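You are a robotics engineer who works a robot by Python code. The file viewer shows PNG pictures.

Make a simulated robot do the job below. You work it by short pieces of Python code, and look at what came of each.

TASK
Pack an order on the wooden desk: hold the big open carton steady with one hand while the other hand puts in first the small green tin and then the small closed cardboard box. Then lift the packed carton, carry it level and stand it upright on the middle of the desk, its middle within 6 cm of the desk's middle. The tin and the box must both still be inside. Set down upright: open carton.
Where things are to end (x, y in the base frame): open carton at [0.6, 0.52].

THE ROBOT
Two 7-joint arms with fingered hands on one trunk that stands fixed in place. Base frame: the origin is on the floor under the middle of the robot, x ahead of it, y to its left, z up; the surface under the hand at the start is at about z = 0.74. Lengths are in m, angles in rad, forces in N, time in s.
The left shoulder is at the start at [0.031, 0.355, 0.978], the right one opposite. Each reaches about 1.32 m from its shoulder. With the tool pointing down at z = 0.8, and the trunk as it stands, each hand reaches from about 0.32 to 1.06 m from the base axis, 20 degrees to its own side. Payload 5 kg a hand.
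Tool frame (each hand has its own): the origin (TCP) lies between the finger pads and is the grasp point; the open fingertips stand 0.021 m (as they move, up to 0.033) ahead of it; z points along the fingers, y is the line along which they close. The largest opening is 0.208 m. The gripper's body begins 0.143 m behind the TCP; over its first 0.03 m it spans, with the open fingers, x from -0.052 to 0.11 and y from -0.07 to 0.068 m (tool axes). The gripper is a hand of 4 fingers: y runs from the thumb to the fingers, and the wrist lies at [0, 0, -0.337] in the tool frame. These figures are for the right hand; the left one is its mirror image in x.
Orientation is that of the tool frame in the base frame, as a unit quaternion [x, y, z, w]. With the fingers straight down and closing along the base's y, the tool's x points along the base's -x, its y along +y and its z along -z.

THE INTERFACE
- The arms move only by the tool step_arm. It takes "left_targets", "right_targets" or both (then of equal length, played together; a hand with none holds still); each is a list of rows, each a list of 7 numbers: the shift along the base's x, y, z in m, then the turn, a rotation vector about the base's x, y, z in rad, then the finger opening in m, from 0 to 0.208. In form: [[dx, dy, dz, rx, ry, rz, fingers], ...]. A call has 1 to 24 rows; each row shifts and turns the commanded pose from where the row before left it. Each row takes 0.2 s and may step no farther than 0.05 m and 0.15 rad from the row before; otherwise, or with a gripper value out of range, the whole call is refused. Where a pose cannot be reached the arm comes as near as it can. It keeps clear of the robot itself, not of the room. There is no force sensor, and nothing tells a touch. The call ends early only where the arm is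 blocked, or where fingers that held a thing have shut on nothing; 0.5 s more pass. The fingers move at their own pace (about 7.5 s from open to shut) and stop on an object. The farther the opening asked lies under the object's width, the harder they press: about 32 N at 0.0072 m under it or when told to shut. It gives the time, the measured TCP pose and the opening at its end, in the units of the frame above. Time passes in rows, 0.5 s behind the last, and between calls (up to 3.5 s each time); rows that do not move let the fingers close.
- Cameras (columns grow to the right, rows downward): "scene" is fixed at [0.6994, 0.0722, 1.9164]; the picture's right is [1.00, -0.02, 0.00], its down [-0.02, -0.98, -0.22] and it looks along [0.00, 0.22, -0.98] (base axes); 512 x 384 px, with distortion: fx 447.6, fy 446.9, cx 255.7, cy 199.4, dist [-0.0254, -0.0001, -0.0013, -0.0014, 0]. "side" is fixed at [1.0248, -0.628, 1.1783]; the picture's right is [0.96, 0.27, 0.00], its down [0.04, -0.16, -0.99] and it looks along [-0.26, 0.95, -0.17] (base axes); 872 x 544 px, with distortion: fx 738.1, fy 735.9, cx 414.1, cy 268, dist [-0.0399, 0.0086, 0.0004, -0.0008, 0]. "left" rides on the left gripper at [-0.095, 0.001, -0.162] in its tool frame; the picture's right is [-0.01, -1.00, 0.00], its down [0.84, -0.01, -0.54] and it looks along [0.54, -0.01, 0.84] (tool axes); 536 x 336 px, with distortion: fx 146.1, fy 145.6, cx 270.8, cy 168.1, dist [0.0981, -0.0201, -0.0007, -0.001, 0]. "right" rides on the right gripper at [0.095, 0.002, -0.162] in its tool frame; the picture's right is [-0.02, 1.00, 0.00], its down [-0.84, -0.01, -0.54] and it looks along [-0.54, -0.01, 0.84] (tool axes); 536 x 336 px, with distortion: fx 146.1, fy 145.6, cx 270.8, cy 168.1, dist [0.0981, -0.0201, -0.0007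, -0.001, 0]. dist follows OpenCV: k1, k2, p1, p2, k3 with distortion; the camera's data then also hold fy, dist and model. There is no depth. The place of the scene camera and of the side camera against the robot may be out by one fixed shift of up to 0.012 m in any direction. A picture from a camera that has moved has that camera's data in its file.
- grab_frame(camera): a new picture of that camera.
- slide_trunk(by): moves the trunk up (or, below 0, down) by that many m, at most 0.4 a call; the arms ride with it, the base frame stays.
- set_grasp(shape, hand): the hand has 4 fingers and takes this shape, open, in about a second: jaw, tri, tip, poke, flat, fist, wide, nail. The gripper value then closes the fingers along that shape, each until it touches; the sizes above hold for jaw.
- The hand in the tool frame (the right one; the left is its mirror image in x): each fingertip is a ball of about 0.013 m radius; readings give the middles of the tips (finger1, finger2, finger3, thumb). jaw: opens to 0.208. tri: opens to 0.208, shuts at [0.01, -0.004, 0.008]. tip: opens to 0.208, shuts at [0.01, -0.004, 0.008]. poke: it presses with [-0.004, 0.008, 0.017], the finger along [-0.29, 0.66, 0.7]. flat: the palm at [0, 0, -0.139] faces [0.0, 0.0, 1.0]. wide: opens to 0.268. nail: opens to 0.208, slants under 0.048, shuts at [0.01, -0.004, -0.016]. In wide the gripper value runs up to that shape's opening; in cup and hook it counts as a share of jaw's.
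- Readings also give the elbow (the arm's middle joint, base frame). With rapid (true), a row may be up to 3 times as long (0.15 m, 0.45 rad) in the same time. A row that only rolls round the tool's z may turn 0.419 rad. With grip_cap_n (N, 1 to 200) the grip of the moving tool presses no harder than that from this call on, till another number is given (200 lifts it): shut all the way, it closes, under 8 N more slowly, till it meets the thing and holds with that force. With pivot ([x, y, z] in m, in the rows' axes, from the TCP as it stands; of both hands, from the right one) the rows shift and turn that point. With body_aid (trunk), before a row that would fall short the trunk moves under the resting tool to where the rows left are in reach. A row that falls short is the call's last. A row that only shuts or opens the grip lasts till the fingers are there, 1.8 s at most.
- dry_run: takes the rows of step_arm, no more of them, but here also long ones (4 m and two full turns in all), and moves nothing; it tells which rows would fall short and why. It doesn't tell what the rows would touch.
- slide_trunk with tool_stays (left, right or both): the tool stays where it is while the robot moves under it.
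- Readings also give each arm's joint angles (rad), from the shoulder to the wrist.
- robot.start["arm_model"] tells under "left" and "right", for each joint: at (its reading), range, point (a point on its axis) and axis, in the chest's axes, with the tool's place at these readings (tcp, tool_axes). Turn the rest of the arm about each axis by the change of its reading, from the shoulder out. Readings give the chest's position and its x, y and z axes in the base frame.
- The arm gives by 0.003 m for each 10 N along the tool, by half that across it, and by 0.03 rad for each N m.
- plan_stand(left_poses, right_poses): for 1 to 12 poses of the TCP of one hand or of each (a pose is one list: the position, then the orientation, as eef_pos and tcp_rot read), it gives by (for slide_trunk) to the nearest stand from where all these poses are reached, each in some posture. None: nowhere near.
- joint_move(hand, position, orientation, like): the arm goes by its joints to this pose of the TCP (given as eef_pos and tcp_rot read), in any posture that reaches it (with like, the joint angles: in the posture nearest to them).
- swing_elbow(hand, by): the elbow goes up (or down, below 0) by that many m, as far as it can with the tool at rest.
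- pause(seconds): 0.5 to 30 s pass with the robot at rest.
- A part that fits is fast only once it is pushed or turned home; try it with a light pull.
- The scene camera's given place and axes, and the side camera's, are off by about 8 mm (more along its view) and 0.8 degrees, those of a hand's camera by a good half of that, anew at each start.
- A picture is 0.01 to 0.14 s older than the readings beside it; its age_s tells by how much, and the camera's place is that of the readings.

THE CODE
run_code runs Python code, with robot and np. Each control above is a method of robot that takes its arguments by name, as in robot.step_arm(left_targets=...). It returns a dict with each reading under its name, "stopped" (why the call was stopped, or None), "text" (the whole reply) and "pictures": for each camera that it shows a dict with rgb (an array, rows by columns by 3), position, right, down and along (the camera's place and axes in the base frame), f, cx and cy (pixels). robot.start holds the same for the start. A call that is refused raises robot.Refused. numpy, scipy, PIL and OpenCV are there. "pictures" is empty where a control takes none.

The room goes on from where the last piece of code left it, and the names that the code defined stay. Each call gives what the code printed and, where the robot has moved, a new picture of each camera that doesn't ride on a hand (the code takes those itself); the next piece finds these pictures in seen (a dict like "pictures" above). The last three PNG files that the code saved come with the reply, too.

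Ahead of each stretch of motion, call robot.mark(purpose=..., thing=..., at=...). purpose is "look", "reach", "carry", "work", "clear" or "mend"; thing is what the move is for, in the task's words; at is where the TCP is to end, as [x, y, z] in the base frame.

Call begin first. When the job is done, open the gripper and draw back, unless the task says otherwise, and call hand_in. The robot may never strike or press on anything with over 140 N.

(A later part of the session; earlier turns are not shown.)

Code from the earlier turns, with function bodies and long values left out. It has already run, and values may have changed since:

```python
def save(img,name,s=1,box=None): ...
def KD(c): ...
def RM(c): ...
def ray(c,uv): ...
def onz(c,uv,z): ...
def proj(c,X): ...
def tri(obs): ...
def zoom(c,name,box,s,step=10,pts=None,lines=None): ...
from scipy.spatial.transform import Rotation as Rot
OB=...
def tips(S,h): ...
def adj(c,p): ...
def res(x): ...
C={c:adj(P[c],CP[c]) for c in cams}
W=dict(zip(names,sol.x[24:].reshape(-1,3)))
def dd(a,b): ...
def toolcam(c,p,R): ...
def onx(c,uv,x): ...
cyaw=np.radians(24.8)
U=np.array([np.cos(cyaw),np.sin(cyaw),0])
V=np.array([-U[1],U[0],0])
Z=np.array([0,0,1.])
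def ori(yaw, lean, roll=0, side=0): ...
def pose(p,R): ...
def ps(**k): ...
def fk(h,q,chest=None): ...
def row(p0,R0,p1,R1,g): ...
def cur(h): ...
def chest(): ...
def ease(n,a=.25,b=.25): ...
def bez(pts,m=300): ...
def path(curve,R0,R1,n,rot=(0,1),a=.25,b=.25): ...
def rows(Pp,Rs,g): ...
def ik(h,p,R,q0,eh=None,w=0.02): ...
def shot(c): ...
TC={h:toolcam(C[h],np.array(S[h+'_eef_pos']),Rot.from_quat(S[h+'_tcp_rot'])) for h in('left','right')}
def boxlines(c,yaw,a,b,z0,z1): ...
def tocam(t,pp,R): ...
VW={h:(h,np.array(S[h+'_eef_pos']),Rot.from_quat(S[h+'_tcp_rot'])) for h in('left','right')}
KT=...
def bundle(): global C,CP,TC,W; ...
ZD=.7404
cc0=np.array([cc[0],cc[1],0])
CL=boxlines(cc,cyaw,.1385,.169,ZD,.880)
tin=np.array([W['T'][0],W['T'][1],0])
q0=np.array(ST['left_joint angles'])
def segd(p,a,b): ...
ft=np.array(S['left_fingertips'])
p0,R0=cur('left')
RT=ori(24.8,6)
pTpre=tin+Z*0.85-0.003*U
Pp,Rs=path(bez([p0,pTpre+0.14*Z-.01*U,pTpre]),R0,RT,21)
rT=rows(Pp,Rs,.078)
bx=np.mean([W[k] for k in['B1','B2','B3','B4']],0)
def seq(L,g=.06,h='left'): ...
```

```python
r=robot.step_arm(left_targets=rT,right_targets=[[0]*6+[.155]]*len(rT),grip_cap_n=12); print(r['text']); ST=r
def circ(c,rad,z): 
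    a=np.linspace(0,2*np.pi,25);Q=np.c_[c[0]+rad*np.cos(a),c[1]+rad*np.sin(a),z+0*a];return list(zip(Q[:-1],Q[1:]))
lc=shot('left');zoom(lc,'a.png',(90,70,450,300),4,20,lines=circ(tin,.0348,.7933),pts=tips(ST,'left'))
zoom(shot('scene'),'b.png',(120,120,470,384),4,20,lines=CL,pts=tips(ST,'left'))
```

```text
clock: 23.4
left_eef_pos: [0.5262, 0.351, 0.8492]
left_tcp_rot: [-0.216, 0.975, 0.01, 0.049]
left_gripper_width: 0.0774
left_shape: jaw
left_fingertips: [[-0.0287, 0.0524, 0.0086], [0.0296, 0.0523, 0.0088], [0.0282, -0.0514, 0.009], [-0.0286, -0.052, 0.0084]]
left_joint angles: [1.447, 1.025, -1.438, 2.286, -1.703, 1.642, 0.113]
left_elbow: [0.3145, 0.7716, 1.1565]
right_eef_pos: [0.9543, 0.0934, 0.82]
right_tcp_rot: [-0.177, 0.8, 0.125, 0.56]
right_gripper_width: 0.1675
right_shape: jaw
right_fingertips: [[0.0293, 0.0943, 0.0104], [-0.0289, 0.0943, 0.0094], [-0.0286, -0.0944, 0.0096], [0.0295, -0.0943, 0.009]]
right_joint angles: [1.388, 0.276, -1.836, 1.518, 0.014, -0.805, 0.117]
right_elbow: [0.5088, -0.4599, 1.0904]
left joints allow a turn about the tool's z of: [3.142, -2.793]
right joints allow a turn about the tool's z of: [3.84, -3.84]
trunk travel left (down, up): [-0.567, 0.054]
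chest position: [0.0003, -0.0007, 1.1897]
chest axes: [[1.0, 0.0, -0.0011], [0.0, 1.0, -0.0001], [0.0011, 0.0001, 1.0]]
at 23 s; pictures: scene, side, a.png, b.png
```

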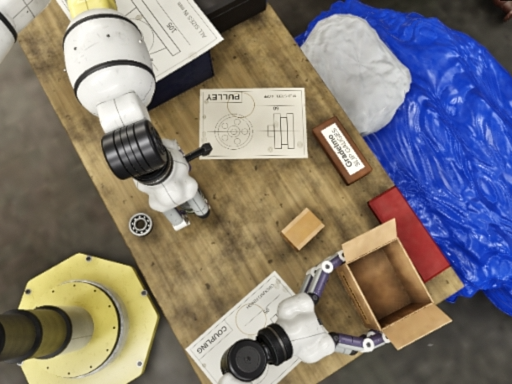

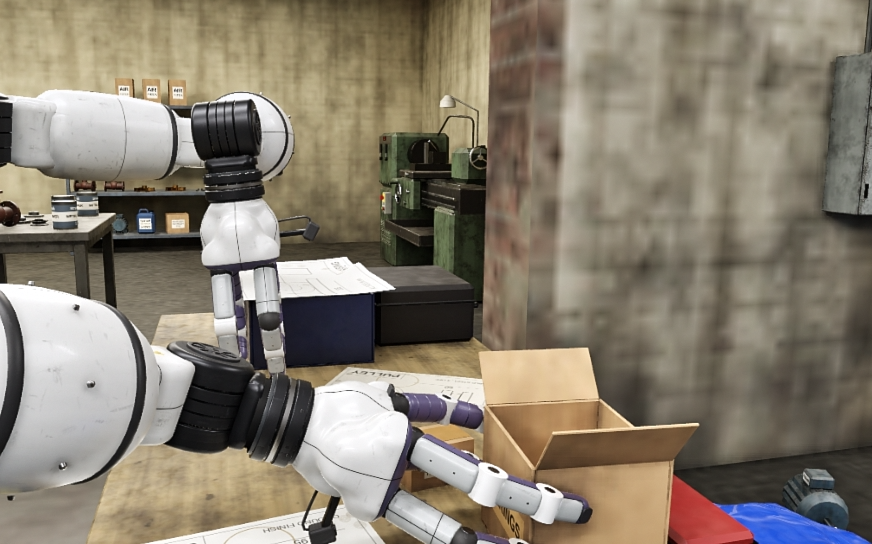

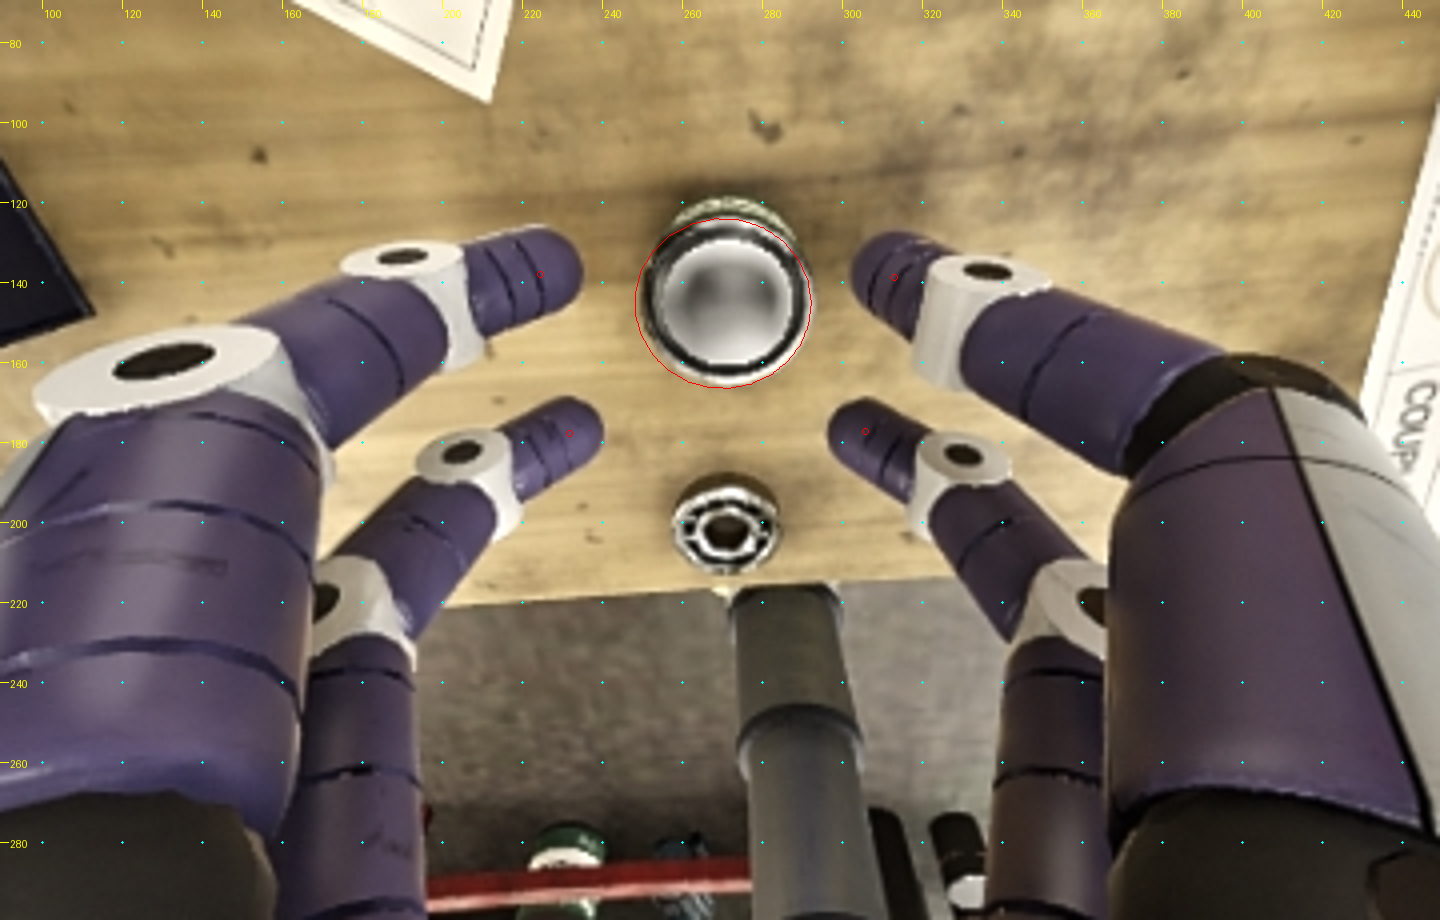

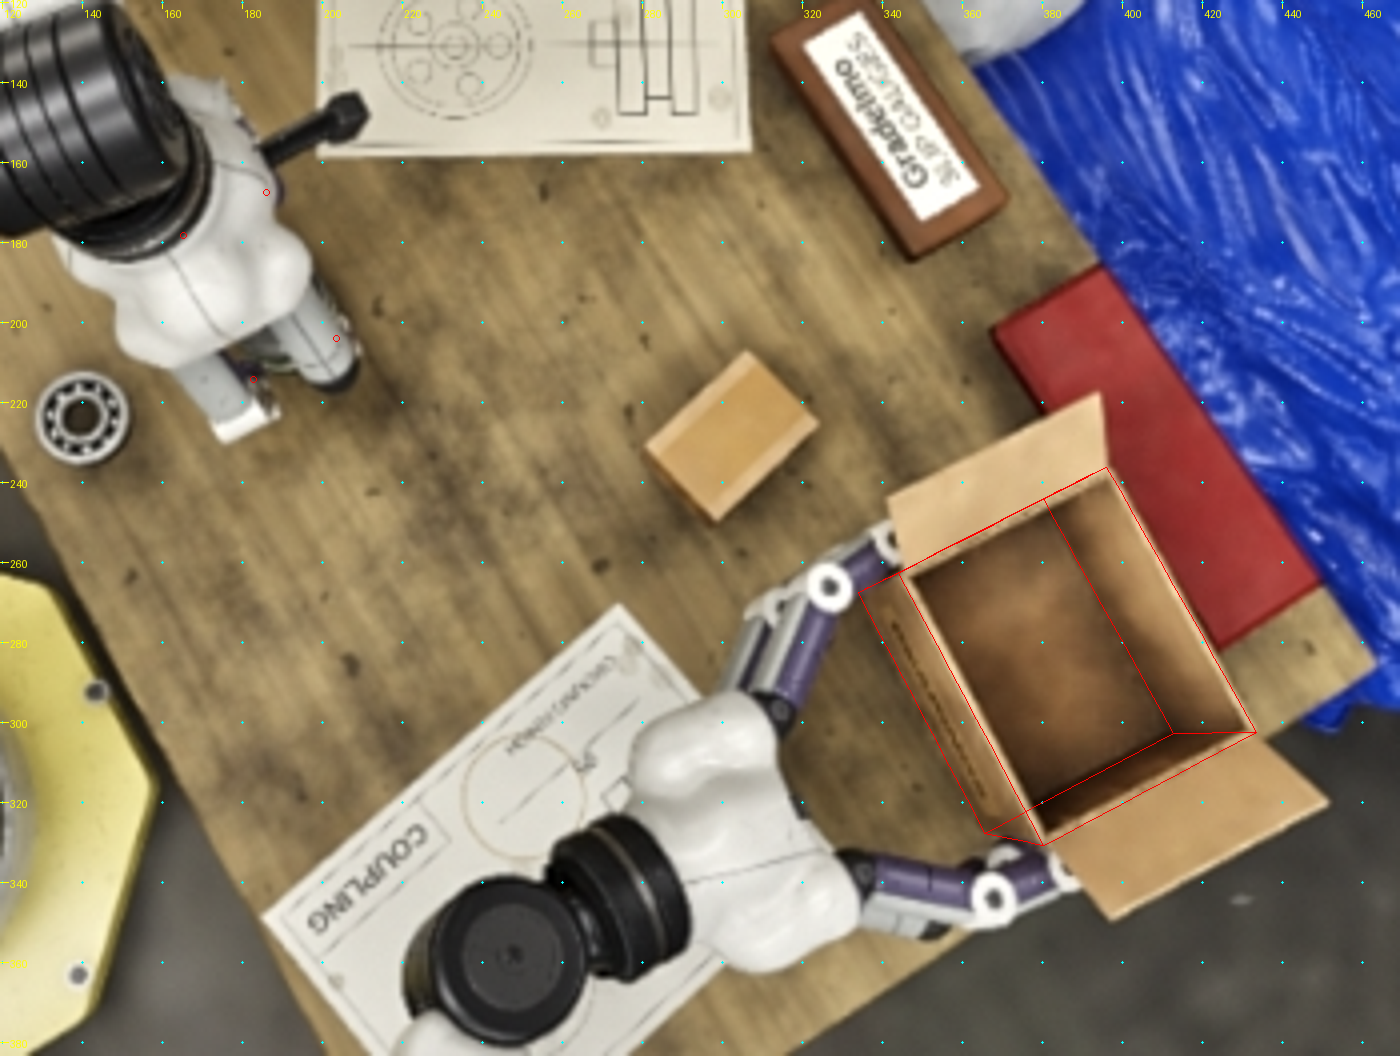

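```python
VW['l2']=('left',*cur('left'))
for k,uv in dict(PNL=(212,95),T=(271,145.5),BR=(271,202)).items(): OB[k]['l2']=uv
KT+=[('left',ST['left_fingertips'][i],uv) for i,uv in enumerate([(223.3,138),(231.5,177.5),(305.3,177.8),(313.8,139)])]
bundle()
t=TC['left']
for n,uv,x in [('DIPn',(190,133.4),-.044),('DIPn out',(174.5,135.5),-.044),('DIPthumb',(336.5,137.2),-.044),('DIPthumb out',(352.3,139.5),-.044),('PIPn',(130.5,159.5),-.045),('PIPn out',(97.5,169),-.045),('DIPf',(204.8,182.3),.014),('DIP3',(330.3,183),.014),('PIPf',(167,220),.013),('PIP3',(365.5,221),.013),('open PIPn',(103.3,164.3),-.045),('open DIPn',(139.5,135.3),-.044),('open DIPf',(166,186.8),.014)]:
    print(n,onx(t,uv,x))
sc=shot('scene');sd=shot('side');rc=shot('right')
zoom(sd,'a.png',(180,240,330,400),6,10)
zoom(rc,'b.png',(0,0,536,336),2,20)
```

```text
[[ 0.0004 -0.0006 -0.0051  0.0139  0.0023 -0.0063]
 [ 0.0023  0.0041 -0.0099  0.0025 -0.0137 -0.0096]
 [ 0.0036 -0.0023  0.0031 -0.0009 -0.004   0.0079]
 [ 0.0037 -0.0003 -0.0003  0.0039  0.0018 -0.0008]
 [ 0.0002 -0.0001 -0.      0.0001 -0.0008 -0.0007]
 [ 0.0003 -0.0001 -0.0001 -0.0003 -0.0006 -0.0005]
 [-0.0001  0.0001 -0.0001 -0.0005  0.0003  0.0004]
 [-0.0004  0.      0.0002  0.      0.0005  0.0001]] 0.5541970624914094 3.5779413944291605
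carton [1.0007 0.1136 0.8805] box [0.8199 0.259  0.7953] tin [0.5304 0.3506 0.793 ] desk 0.7403907921251719 0.7412281540519287
C1 C2 0.1375 24.4 [0.1252 0.0569 0.0012]
C4 C3 0.1392 24.8 [0.1264 0.0583 0.0001]
C4 C1 0.1695 114.5 [-0.0703  0.1542 -0.    ]
C3 C2 0.1686 115.1 [-0.0715  0.1527  0.001 ]
B1 B2 0.0911 42.0 [ 0.0677  0.061  -0.0002]
B4 B1 0.0654 131.5 [-0.0433  0.049  -0.0005]
PNL PNR 0.2976 -0.4 [ 0.2976 -0.002   0.    ]
PNL PFL 0.2095 89.6 [0.0014 0.2095 0.    ]
DIPn [-0.044   0.0733 -0.0219]
DIPn out [-0.044   0.0835 -0.0284]
DIPthumb [-0.044  -0.0615 -0.0289]
DIPthumb out [-0.044  -0.0725 -0.0349]
PIPn [-0.045   0.0839 -0.0744]
PIPn out [-0.045   0.0919 -0.0854]
DIPf [ 0.014   0.0738 -0.0216]
DIP3 [ 0.014  -0.0713 -0.022 ]
PIPf [ 0.013   0.0838 -0.0735]
PIP3 [ 0.013  -0.0815 -0.0741]
open PIPn [-0.045   0.0935 -0.0804]
open DIPn [-0.044   0.1107 -0.0301]
open DIPf [ 0.014   0.1112 -0.0293]
at 23 s; pictures: a.png, b.png
```

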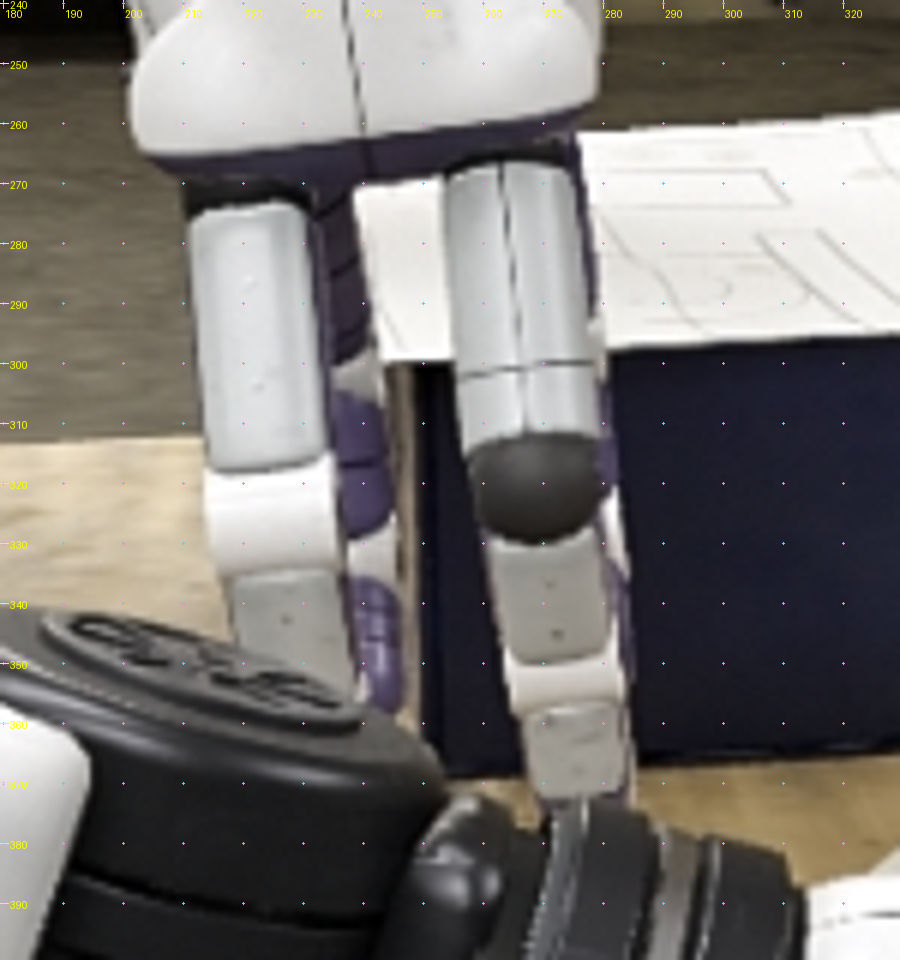

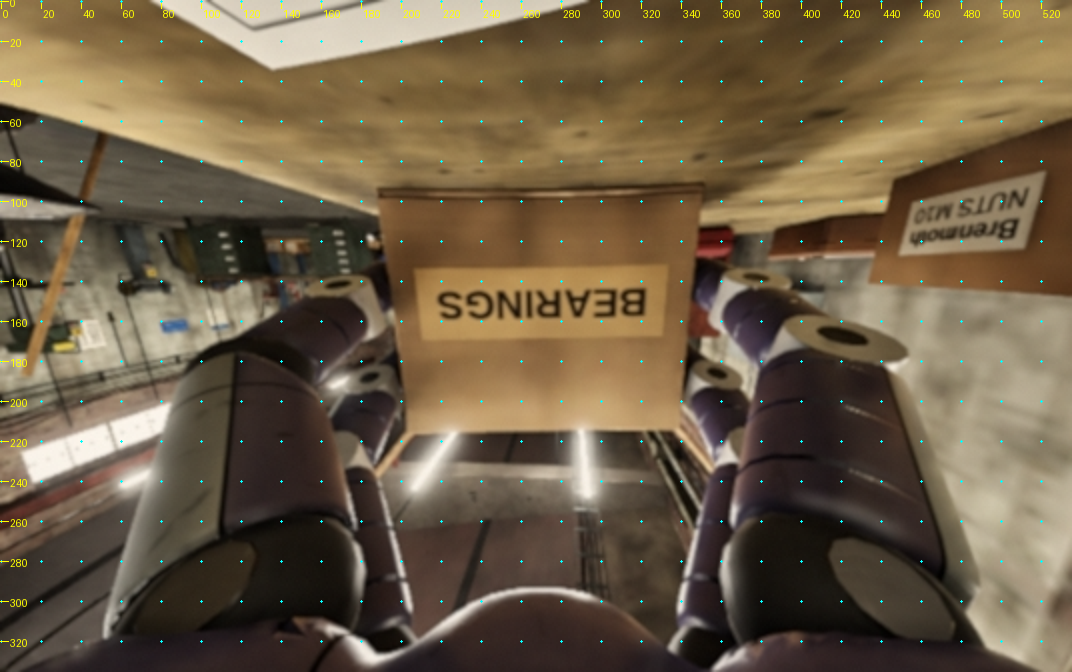

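```python
tin=np.array([W['T'][0],W['T'][1],0])
bx=np.mean([W[k] for k in['B1','B2','B3','B4']],0);bx0=np.array([bx[0],bx[1],0]);byaw=41.8
BL=boxlines(bx,np.radians(byaw),.091,.0652,ZD,.7953)
zoom(C['side'],'a.png',(220,370,490,505),5,20,lines=circ(tin,.0345,.793)+circ(tin,.0345,ZD)+BL)
zoom(shot('left'),'b.png',(235,105,305,180),12,10,lines=circ(tin,.0345,.793)+circ(tin,.0345,ZD))
```

```text
at 23 s; pictures: a.png, b.png
```

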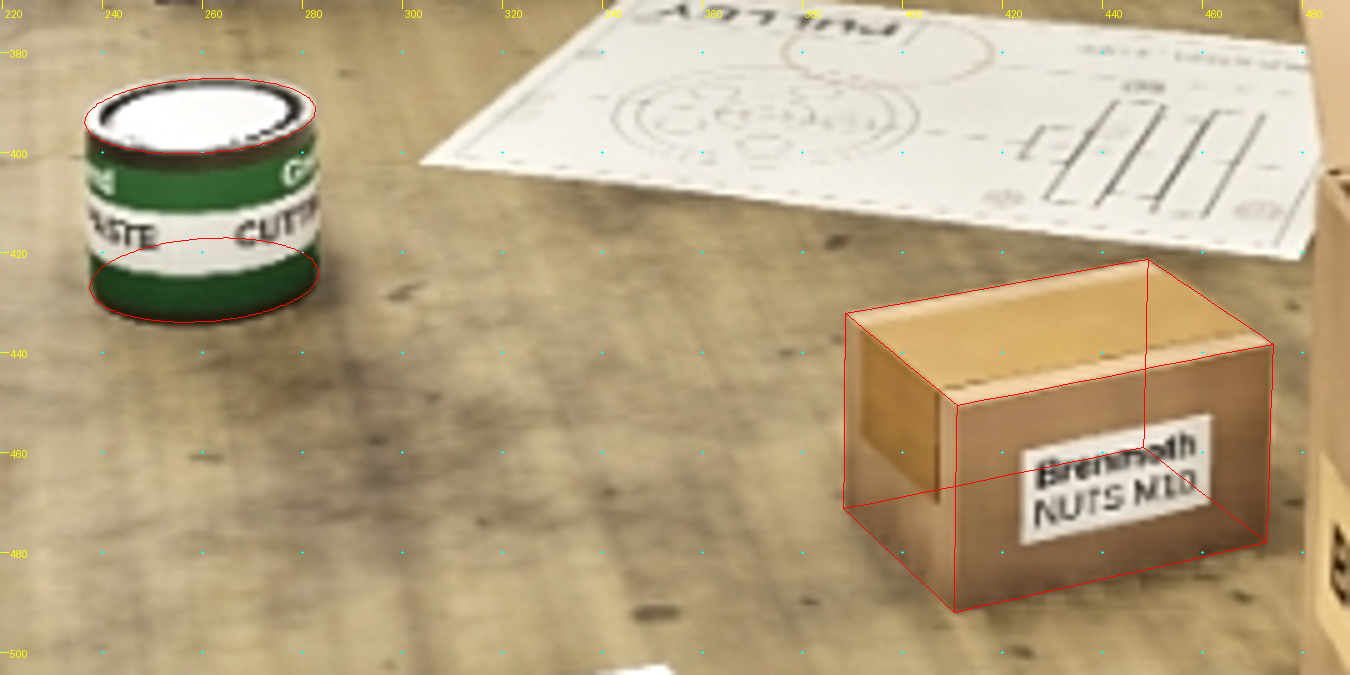

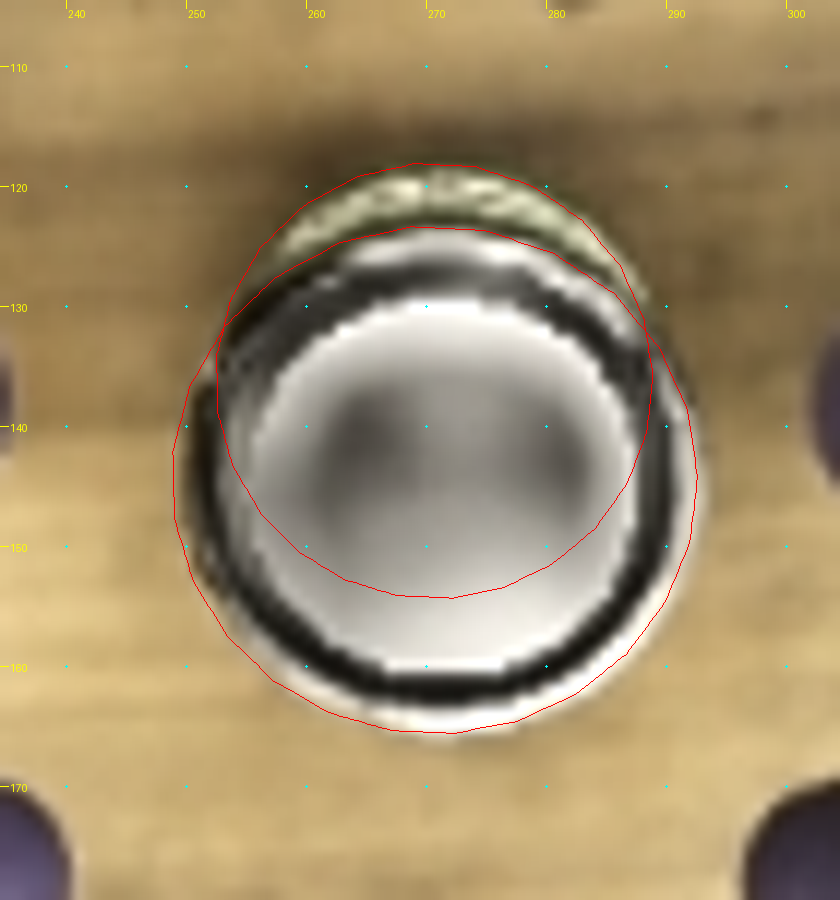

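```python
RT=ori(24.8,4.5); pT=tin+Z*0.785-RT.apply([0,0,.0086])
p0,R0=cur('left')
Pp,Rs=path(bez([p0,pT]),R0,RT,5)
rr=rows(Pp,Rs,[.078,.078,.074,.07,.066])+[[0]*6+[.04]]
robot.mark(purpose='reach',thing='small green tin',at=[float(x) for x in pT])
r=robot.step_arm(left_targets=rr,grip_cap_n=15); print(r['text']); ST=r
print(pT,tips(ST,'left'))
lc=shot('left');zoom(lc,'a.png',(90,70,450,300),4,20,lines=circ(tin,.0348,.7933),pts=tips(ST,'left'))
zoom(shot('scene'),'b.png',(140,140,240,240),9,10,pts=tips(ST,'left'))
```

```text
rows 5 max step 0.0136 0.005
clock: 25.6
left_eef_pos: [0.529, 0.3491, 0.7916]
left_tcp_rot: [-0.212, 0.976, 0.007, 0.041]
left_gripper_width: 0.044
left_shape: jaw
left_fingertips: [[-0.0284, 0.0311, 0.0075], [0.0291, 0.03, 0.0069], [0.029, -0.0322, 0.0068], [-0.0299, -0.0325, 0.0062]]
left_joint angles: [1.365, 1.018, -1.477, 2.257, -1.791, 1.581, 0.089]
left_elbow: [0.3121, 0.7714, 1.1315]
right_eef_pos: [0.9542, 0.0933, 0.82]
right_tcp_rot: [-0.177, 0.8, 0.125, 0.56]
right_gripper_width: 0.1675
right_shape: jaw
right_fingertips: [[0.0293, 0.0943, 0.0104], [-0.0289, 0.0943, 0.0094], [-0.0286, -0.0944, 0.0096], [0.0295, -0.0943, 0.009]]
right_joint angles: [1.388, 0.276, -1.836, 1.518, 0.014, -0.805, 0.117]
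right_elbow: [0.5088, -0.4599, 1.0904]
left joints allow a turn about the tool's z of: [3.142, -2.967]
trunk travel left (down, up): [-0.567, 0.054]
chest position: [0.0003, -0.0008, 1.1897]
chest axes: [[1.0, 0.0, -0.001], [0.0, 1.0, 0.0], [0.001, 0.0, 1.0]]
[0.5298 0.3503 0.7936] [[0.5424 0.3894 0.7864]
 [0.4907 0.3646 0.7822]
 [0.5166 0.308  0.7825]
 [0.5701 0.3321 0.788 ]]
at 26 s; pictures: scene, side, a.png, b.png
```

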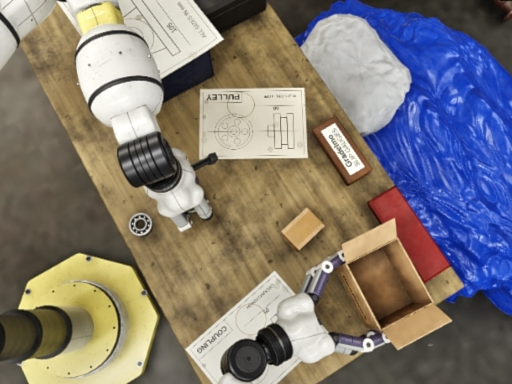

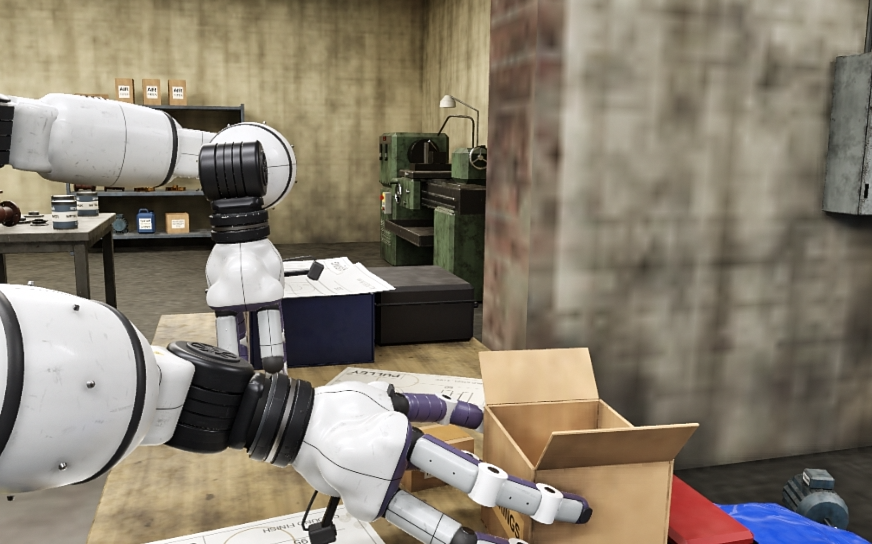

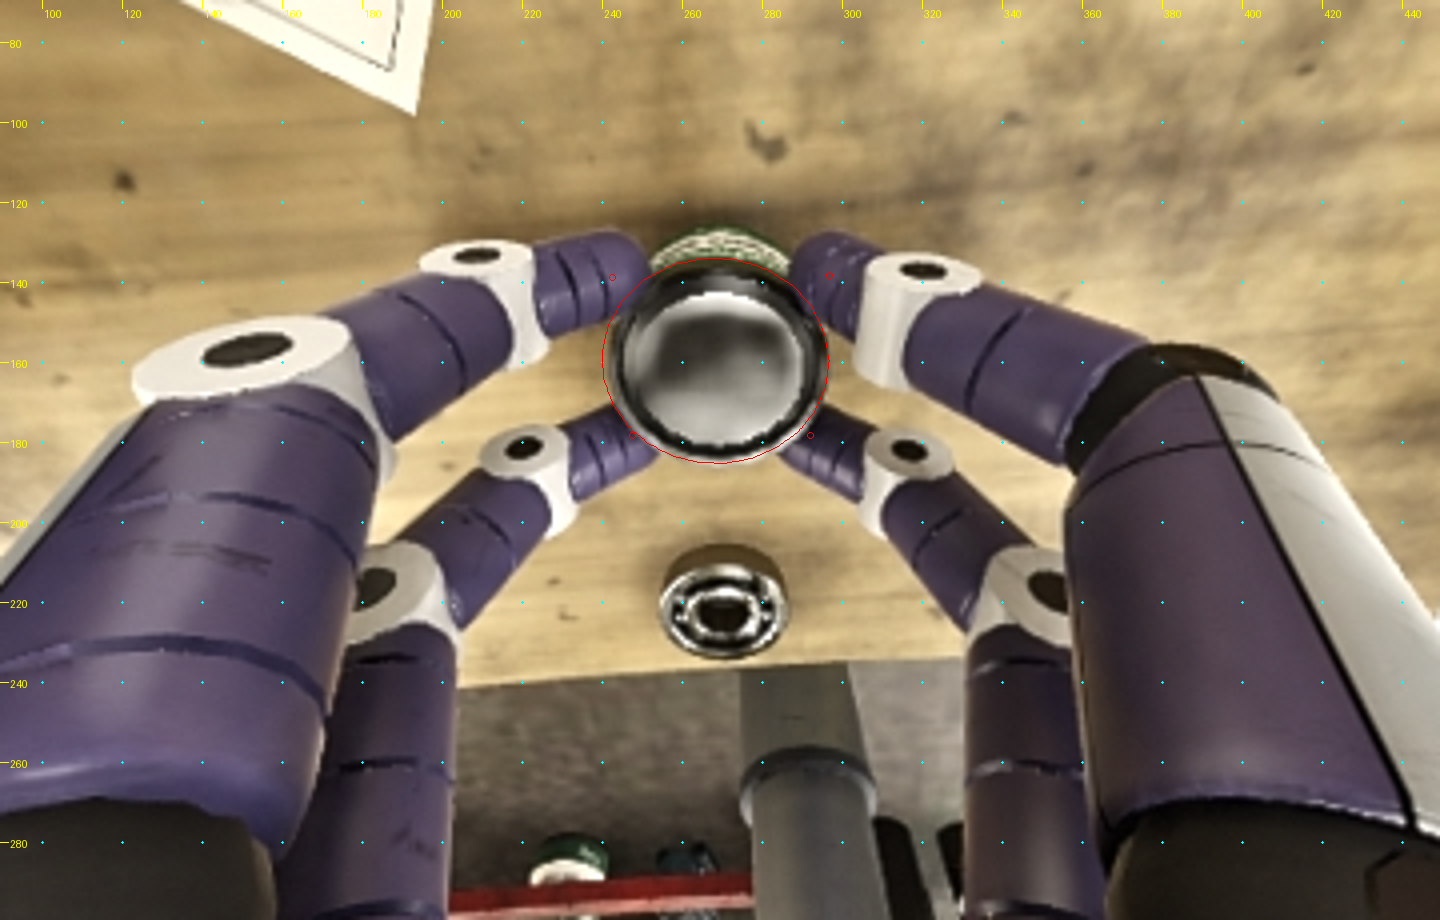

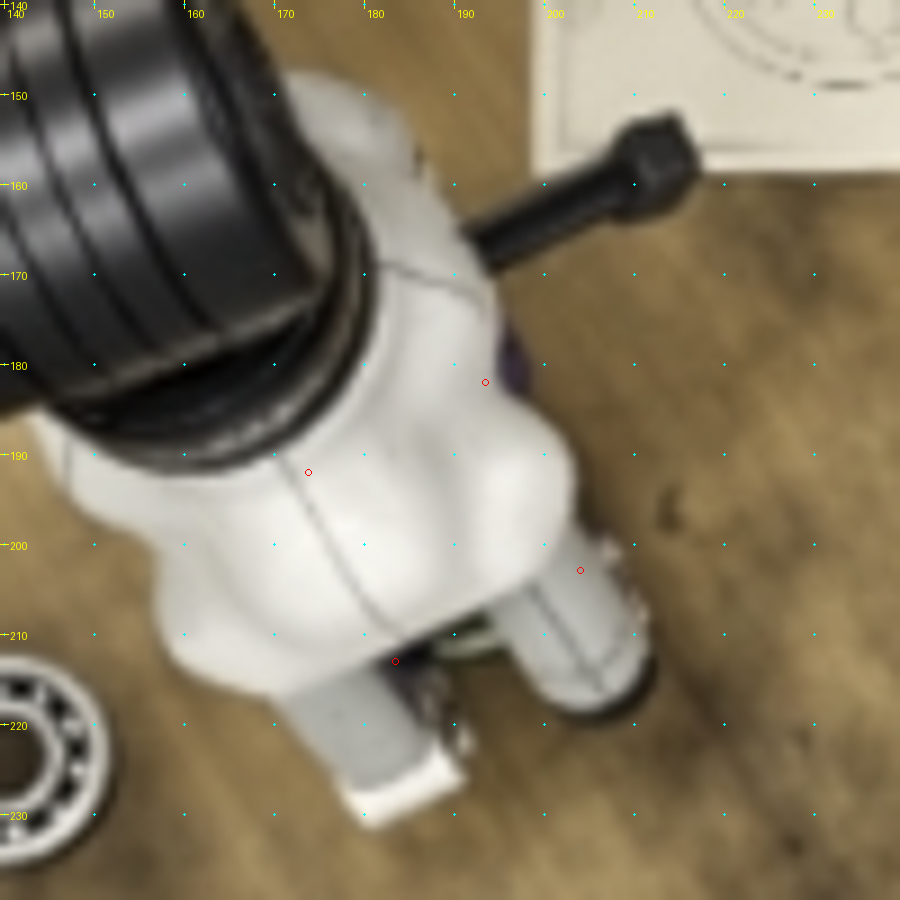

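```python
t=TC['left']
for n,uv,x in [('DIPn',(208.6,133.2),-.044),('DIPthumb',(320.3,137),-.044),('PIPn',(151.3,156.7),-.045),('DIPf',(220.7,181.2),.014),('DIP3',(316.8,181.9),.014),('PIPf',(181.5,216.8),.013),('PIP3',(353,217.5),.013)]:
    print(n,onx(t,uv,x))
def fing(ty):
    ys=[.0315,.052,.0943,.117]
    f=lambda a:np.interp(ty,ys,a)
    return np.array([[ty,.008],[f([.056,.0725,.1012,.112]),f([-.020,-.022,-.027,-.028])],[f([.074,.083,.095,.0945]),f([-.071,-.074,-.079,-.079])],[.047,-.146]])
def handpts(p,R,ty):
    J=fing(ty);Q=[]
    for sx in(-1,1):
        for sy in(-1,1):
            for a,b in zip(J[:-1],J[1:]):
                for s in np.linspace(0,1,9): y,z=a+(b-a)*s;Q.append([sx*.029,sy*y,z])
    for x in np.linspace(-.04,.04,5):
        for y in np.linspace(-.058,.058,7):
            for z in np.linspace(-.155,-.22,4): Q.append([x,y,z])
    return p+R.apply(Q)
from scipy.spatial import cKDTree
def cartonpts():
    Q=[]
    for u in np.linspace(-.067,.067,45):
        for sv in(-1,1):
            for z in np.arange(.8,.879,.002): Q.append([u,sv*.0822,z])
            for s in np.linspace(0,1,25): Q.append([u,sv*(.084+.041*s),.879+.052*s])
    for v in np.linspace(-.082,.082,55):
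        for su in(-1,1):
            for z in np.arange(.8,.879,.002): Q.append([su*.0672,v,z])
    Q=np.array(Q);return cc0+Q[:,:1]*U+Q[:,1:2]*V+Q[:,2:]*Z
cc=np.mean([W[k] for k in['C1','C2','C3','C4']],0);cc0=np.array([cc[0],cc[1],0])
KC=cKDTree(cartonpts());KR=cKDTree(handpts(*cur('right'),.0943))
p0,R0=cur('left')
tinT=R0.inv().apply(np.array([a for a,b in circ(tin,.035,ZD)+circ(tin,.035,.793)])-p0)
Rov=ori(24.8,8); pov=cc0-0.008*U+Z*0.935
Pp,Rs=path(bez([p0,p0+.25*Z,pov-.16*U+.09*V+.11*Z,pov-.03*U+.10*Z,pov]),R0,Rov,22,rot=(0,.7))
rC=rows(Pp,Rs,.03)
for p,R in zip(Pp,Rs):
    H=handpts(p,R,.0315);T_=p+R.apply(tinT)
    print(p,'right',round(min(KR.query(H)[0].min()-.032,KR.query(T_)[0].min()-.016),3),'carton',round(min(KC.query(H)[0].min()-.016,KC.query(T_)[0].min()-.002),3))
print(robot.dry_run(left_targets=rC+[row(pov,Rov,cc0-.002*U+Z*.84,ori(24.8,7),.03)])['text'])
```

```text
DIPn [-0.044   0.0572 -0.0201]
DIPthumb [-0.044  -0.0474 -0.028 ]
PIPn [-0.045   0.0748 -0.0705]
DIPf [ 0.014   0.0565 -0.0196]
DIP3 [ 0.014  -0.0564 -0.0202]
PIPf [ 0.013   0.0739 -0.0706]
PIP3 [ 0.013  -0.0731 -0.0709]
rows 22 max step 0.0377 0.005
[0.529  0.3491 0.7916] right 0.25 carton 0.311
[0.5291 0.349  0.8007] right 0.25 carton 0.309
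[0.5301 0.3482 0.8166] right 0.25 carton 0.306
[0.5332 0.3458 0.8391] right 0.247 carton 0.3
[0.5405 0.3402 0.8673] right 0.241 carton 0.292
[0.5543 0.3297 0.899 ] right 0.227 carton 0.279
[0.5738 0.3153 0.9278] right 0.211 carton 0.261
[0.5974 0.2984 0.9519] right 0.193 carton 0.237
[0.6239 0.28   0.9715] right 0.172 carton 0.213
[0.6523 0.2608 0.9872] right 0.152 carton 0.189
[0.6823 0.2413 0.9995] right 0.129 carton 0.163
[0.7133 0.222  1.0087] right 0.108 carton 0.137
[0.7452 0.2029 1.0153] right 0.091 carton 0.108
[0.7779 0.1845 1.0194] right 0.071 carton 0.08
[0.8112 0.1668 1.0209] right 0.058 carton 0.058
[0.8451 0.1502 1.0198] right 0.053 carton 0.045
[0.8794 0.1351 1.0154] right 0.058 carton 0.041
[0.9138 0.1221 1.0069] right 0.066 carton 0.049
[0.9458 0.1128 0.993 ] right 0.076 carton 0.057
[0.9694 0.1086 0.9756] right 0.077 carton 0.043
[0.9836 0.1082 0.9579] right 0.07 carton 0.031
[0.9906 0.1093 0.9436] right 0.063 carton 0.027
[0.9934 0.1103 0.935 ] right 0.059 carton 0.028
every row is in reach
left fingertips at the last pose, as now bent (base frame): [[1.014, 0.153, 0.839], [0.962, 0.128, 0.831], [0.988, 0.072, 0.831], [1.041, 0.096, 0.839]]
at 26 s; pictures: scene, side
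```

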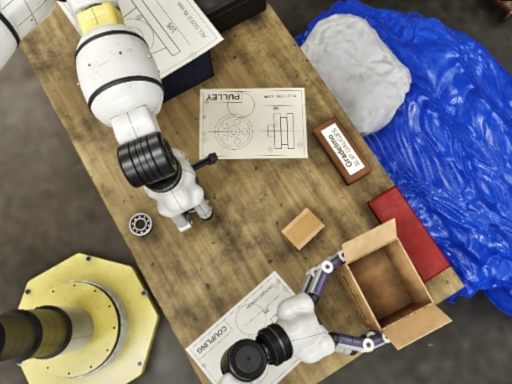

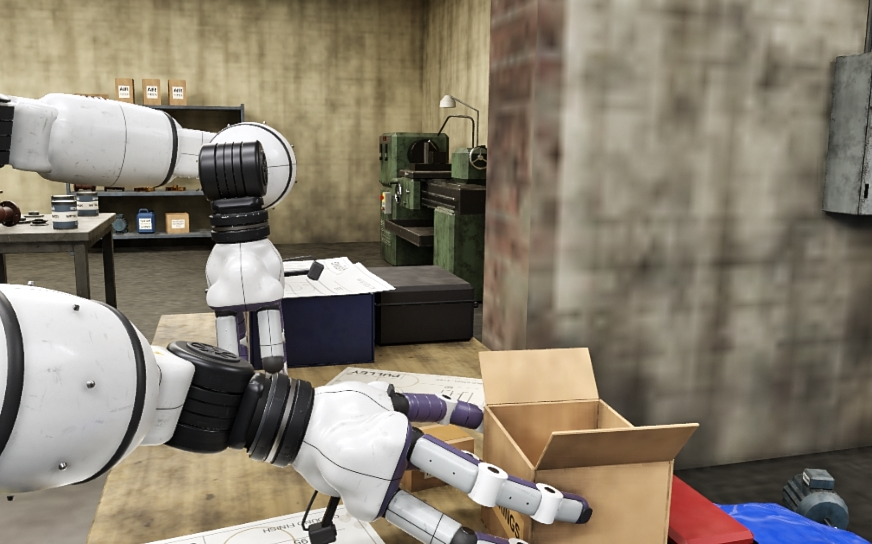

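```python
robot.mark(purpose='carry',thing='small green tin',at=[float(cc0[0]),float(cc0[1]),0.835])
r=robot.step_arm(left_targets=rC[:3]); print(r['text']); ST=r
def tinlines():
    p,R=cur('left');Q=p+R.apply(tinT);return [(Q[i],Q[(i+1)%24]) for i in range(24)]+[(Q[24+i],Q[24+(i+1)%24]) for i in range(24)]
zoom(lc,'a.png',(220,115,320,200),8,10,lines=circ(tin,.035,.793)+circ(tin,.035,ZD))
zoom(shot('left'),'b.png',(220,115,320,200),8,10,lines=tinlines())
```

```text
clock: 26.7
left_eef_pos: [0.5328, 0.3458, 0.8421]
left_tcp_rot: [-0.211, 0.977, 0.007, 0.043]
left_gripper_width: 0.0433
left_shape: jaw
left_fingertips: [[-0.0284, 0.0311, 0.0075], [0.0291, 0.03, 0.0069], [0.029, -0.0322, 0.0068], [-0.0299, -0.0325, 0.0062]]
left_joint angles: [1.433, 1.011, -1.442, 2.258, -1.705, 1.632, 0.093]
left_elbow: [0.3206, 0.768, 1.1519]
right_eef_pos: [0.9543, 0.0934, 0.82]
right_tcp_rot: [-0.177, 0.8, 0.126, 0.56]
right_gripper_width: 0.1675
right_shape: jaw
right_fingertips: [[0.0293, 0.0943, 0.0104], [-0.0289, 0.0943, 0.0094], [-0.0286, -0.0944, 0.0096], [0.0295, -0.0943, 0.009]]
right_joint angles: [1.388, 0.276, -1.836, 1.518, 0.012, -0.805, 0.117]
right_elbow: [0.5088, -0.4599, 1.0904]
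left joints allow a turn about the tool's z of: [2.967, -2.793]
trunk travel left (down, up): [-0.567, 0.054]
chest position: [-0.0005, 0.0008, 1.1895]
chest axes: [[1.0, 0.0, -0.001], [0.0, 1.0, -0.0003], [0.001, 0.0003, 1.0]]
at 27 s; pictures: scene, side, a.png, b.png
```

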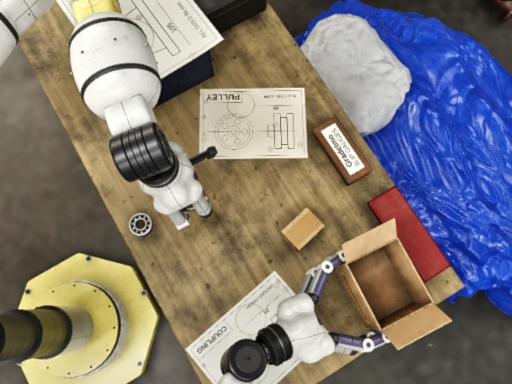

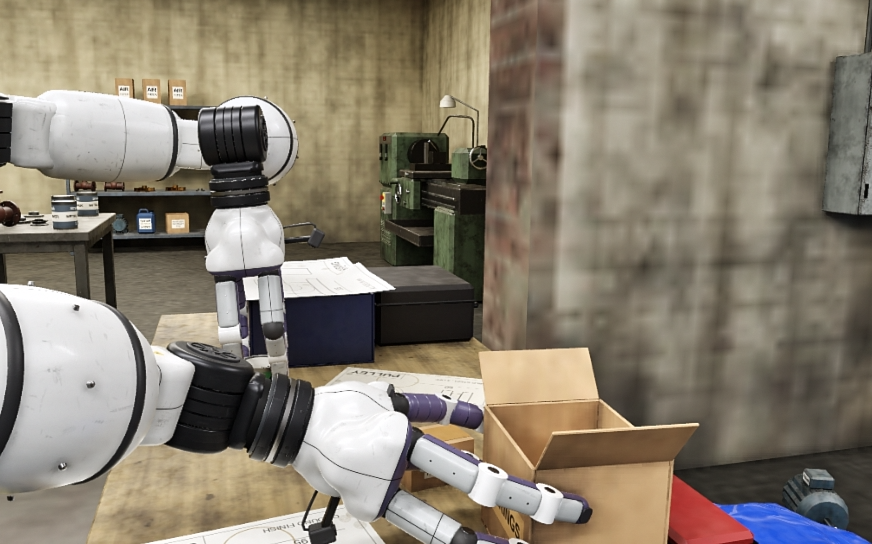

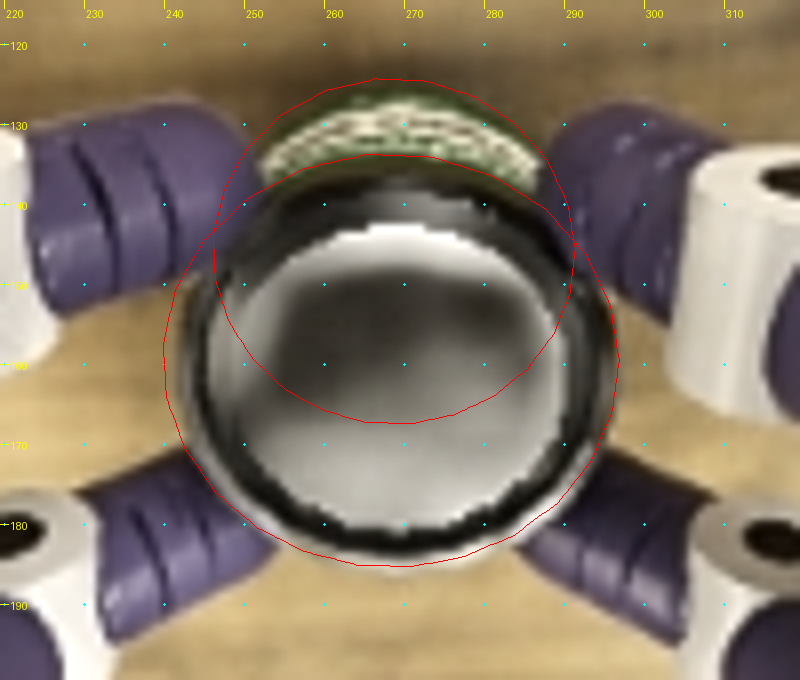

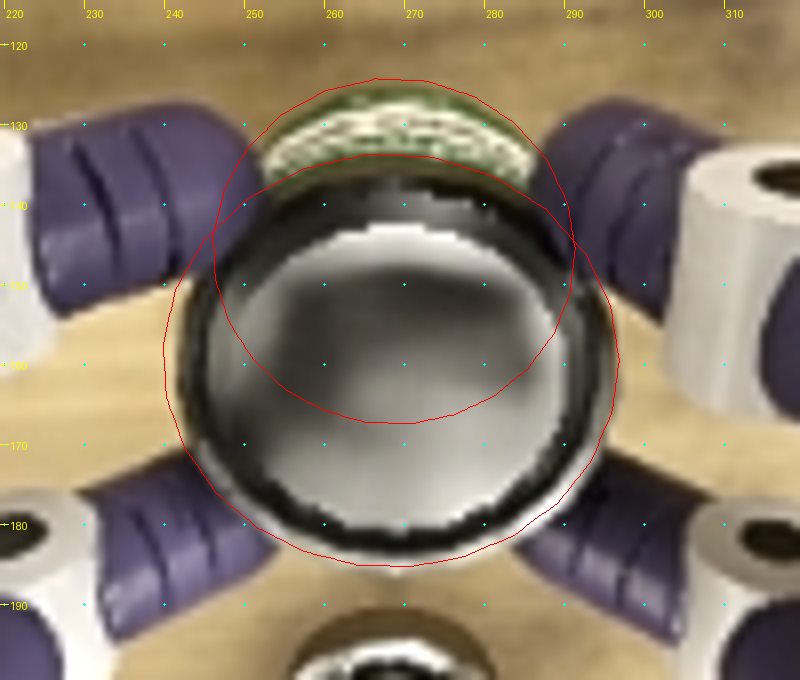

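```python
CMD={'left':(pT.copy(),RT)}
def track(h,rr):
    p,R=CMD[h]
    for a in rr: p=p+np.array(a[:3]);R=Rot.from_rotvec(a[3:6])*R
    CMD[h]=(p,R)
track('left',rC[:3])
a=np.array(rC[3]);rest=[list(a[:6]*.35)+[.03],list(a[:6]*.65)+[.03]]+rC[4:]
rest=[[float(x) for x in q] for q in rest]
r=robot.step_arm(left_targets=rest); print(r['text']); ST=r; track('left',rest); print(CMD['left'][0],CMD['left'][1].as_quat())
lc=shot('left');zoom(lc,'a.png',(150,70,390,260),6,10,lines=boxlines(cc,cyaw,.1385,.167,.8805,.8805))
zoom(shot('side'),'b.png',(440,240,720,500),4,20,lines=tinlines(),pts=tips(ST,'left'))
```

```text
clock: 27.8
left_eef_pos: [0.5771, 0.3122, 0.932]
left_tcp_rot: [-0.21, 0.977, 0.013, 0.044]
left_gripper_width: 0.0287
left_shape: jaw
left_fingertips: [[-0.0287, 0.0211, 0.0064], [0.0294, 0.0213, 0.006], [0.0297, -0.0213, 0.0057], [-0.0294, -0.0255, 0.0066]]
left_joint angles: [1.559, 0.887, -1.381, 2.136, -1.573, 1.742, 0.094]
left_elbow: [0.3716, 0.7283, 1.192]
right_eef_pos: [0.9542, 0.093, 0.82]
right_tcp_rot: [-0.177, 0.8, 0.125, 0.56]
right_gripper_width: 0.1675
right_shape: jaw
right_fingertips: [[0.0293, 0.0943, 0.0104], [-0.0289, 0.0943, 0.0094], [-0.0286, -0.0944, 0.0096], [0.0295, -0.0943, 0.009]]
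right_joint angles: [1.389, 0.276, -1.836, 1.518, 0.014, -0.806, 0.117]
right_elbow: [0.5088, -0.4599, 1.0904]
left joints allow a turn about the tool's z of: [2.967, -2.793]
trunk travel left (down, up): [-0.566, 0.055]
chest position: [0.0005, -0.0004, 1.1896]
chest axes: [[1.0, -0.0002, -0.0011], [0.0002, 1.0, 0.0005], [0.0011, -0.0005, 1.0]]
stopped in row 5 (left hand): the held thing left the tool; the commanded pose is now the measured one
[0.9942 0.1115 0.937 ] [-0.2168  0.9739  0.0163  0.0655]
at 28 s; pictures: scene, side, a.png, b.png
```

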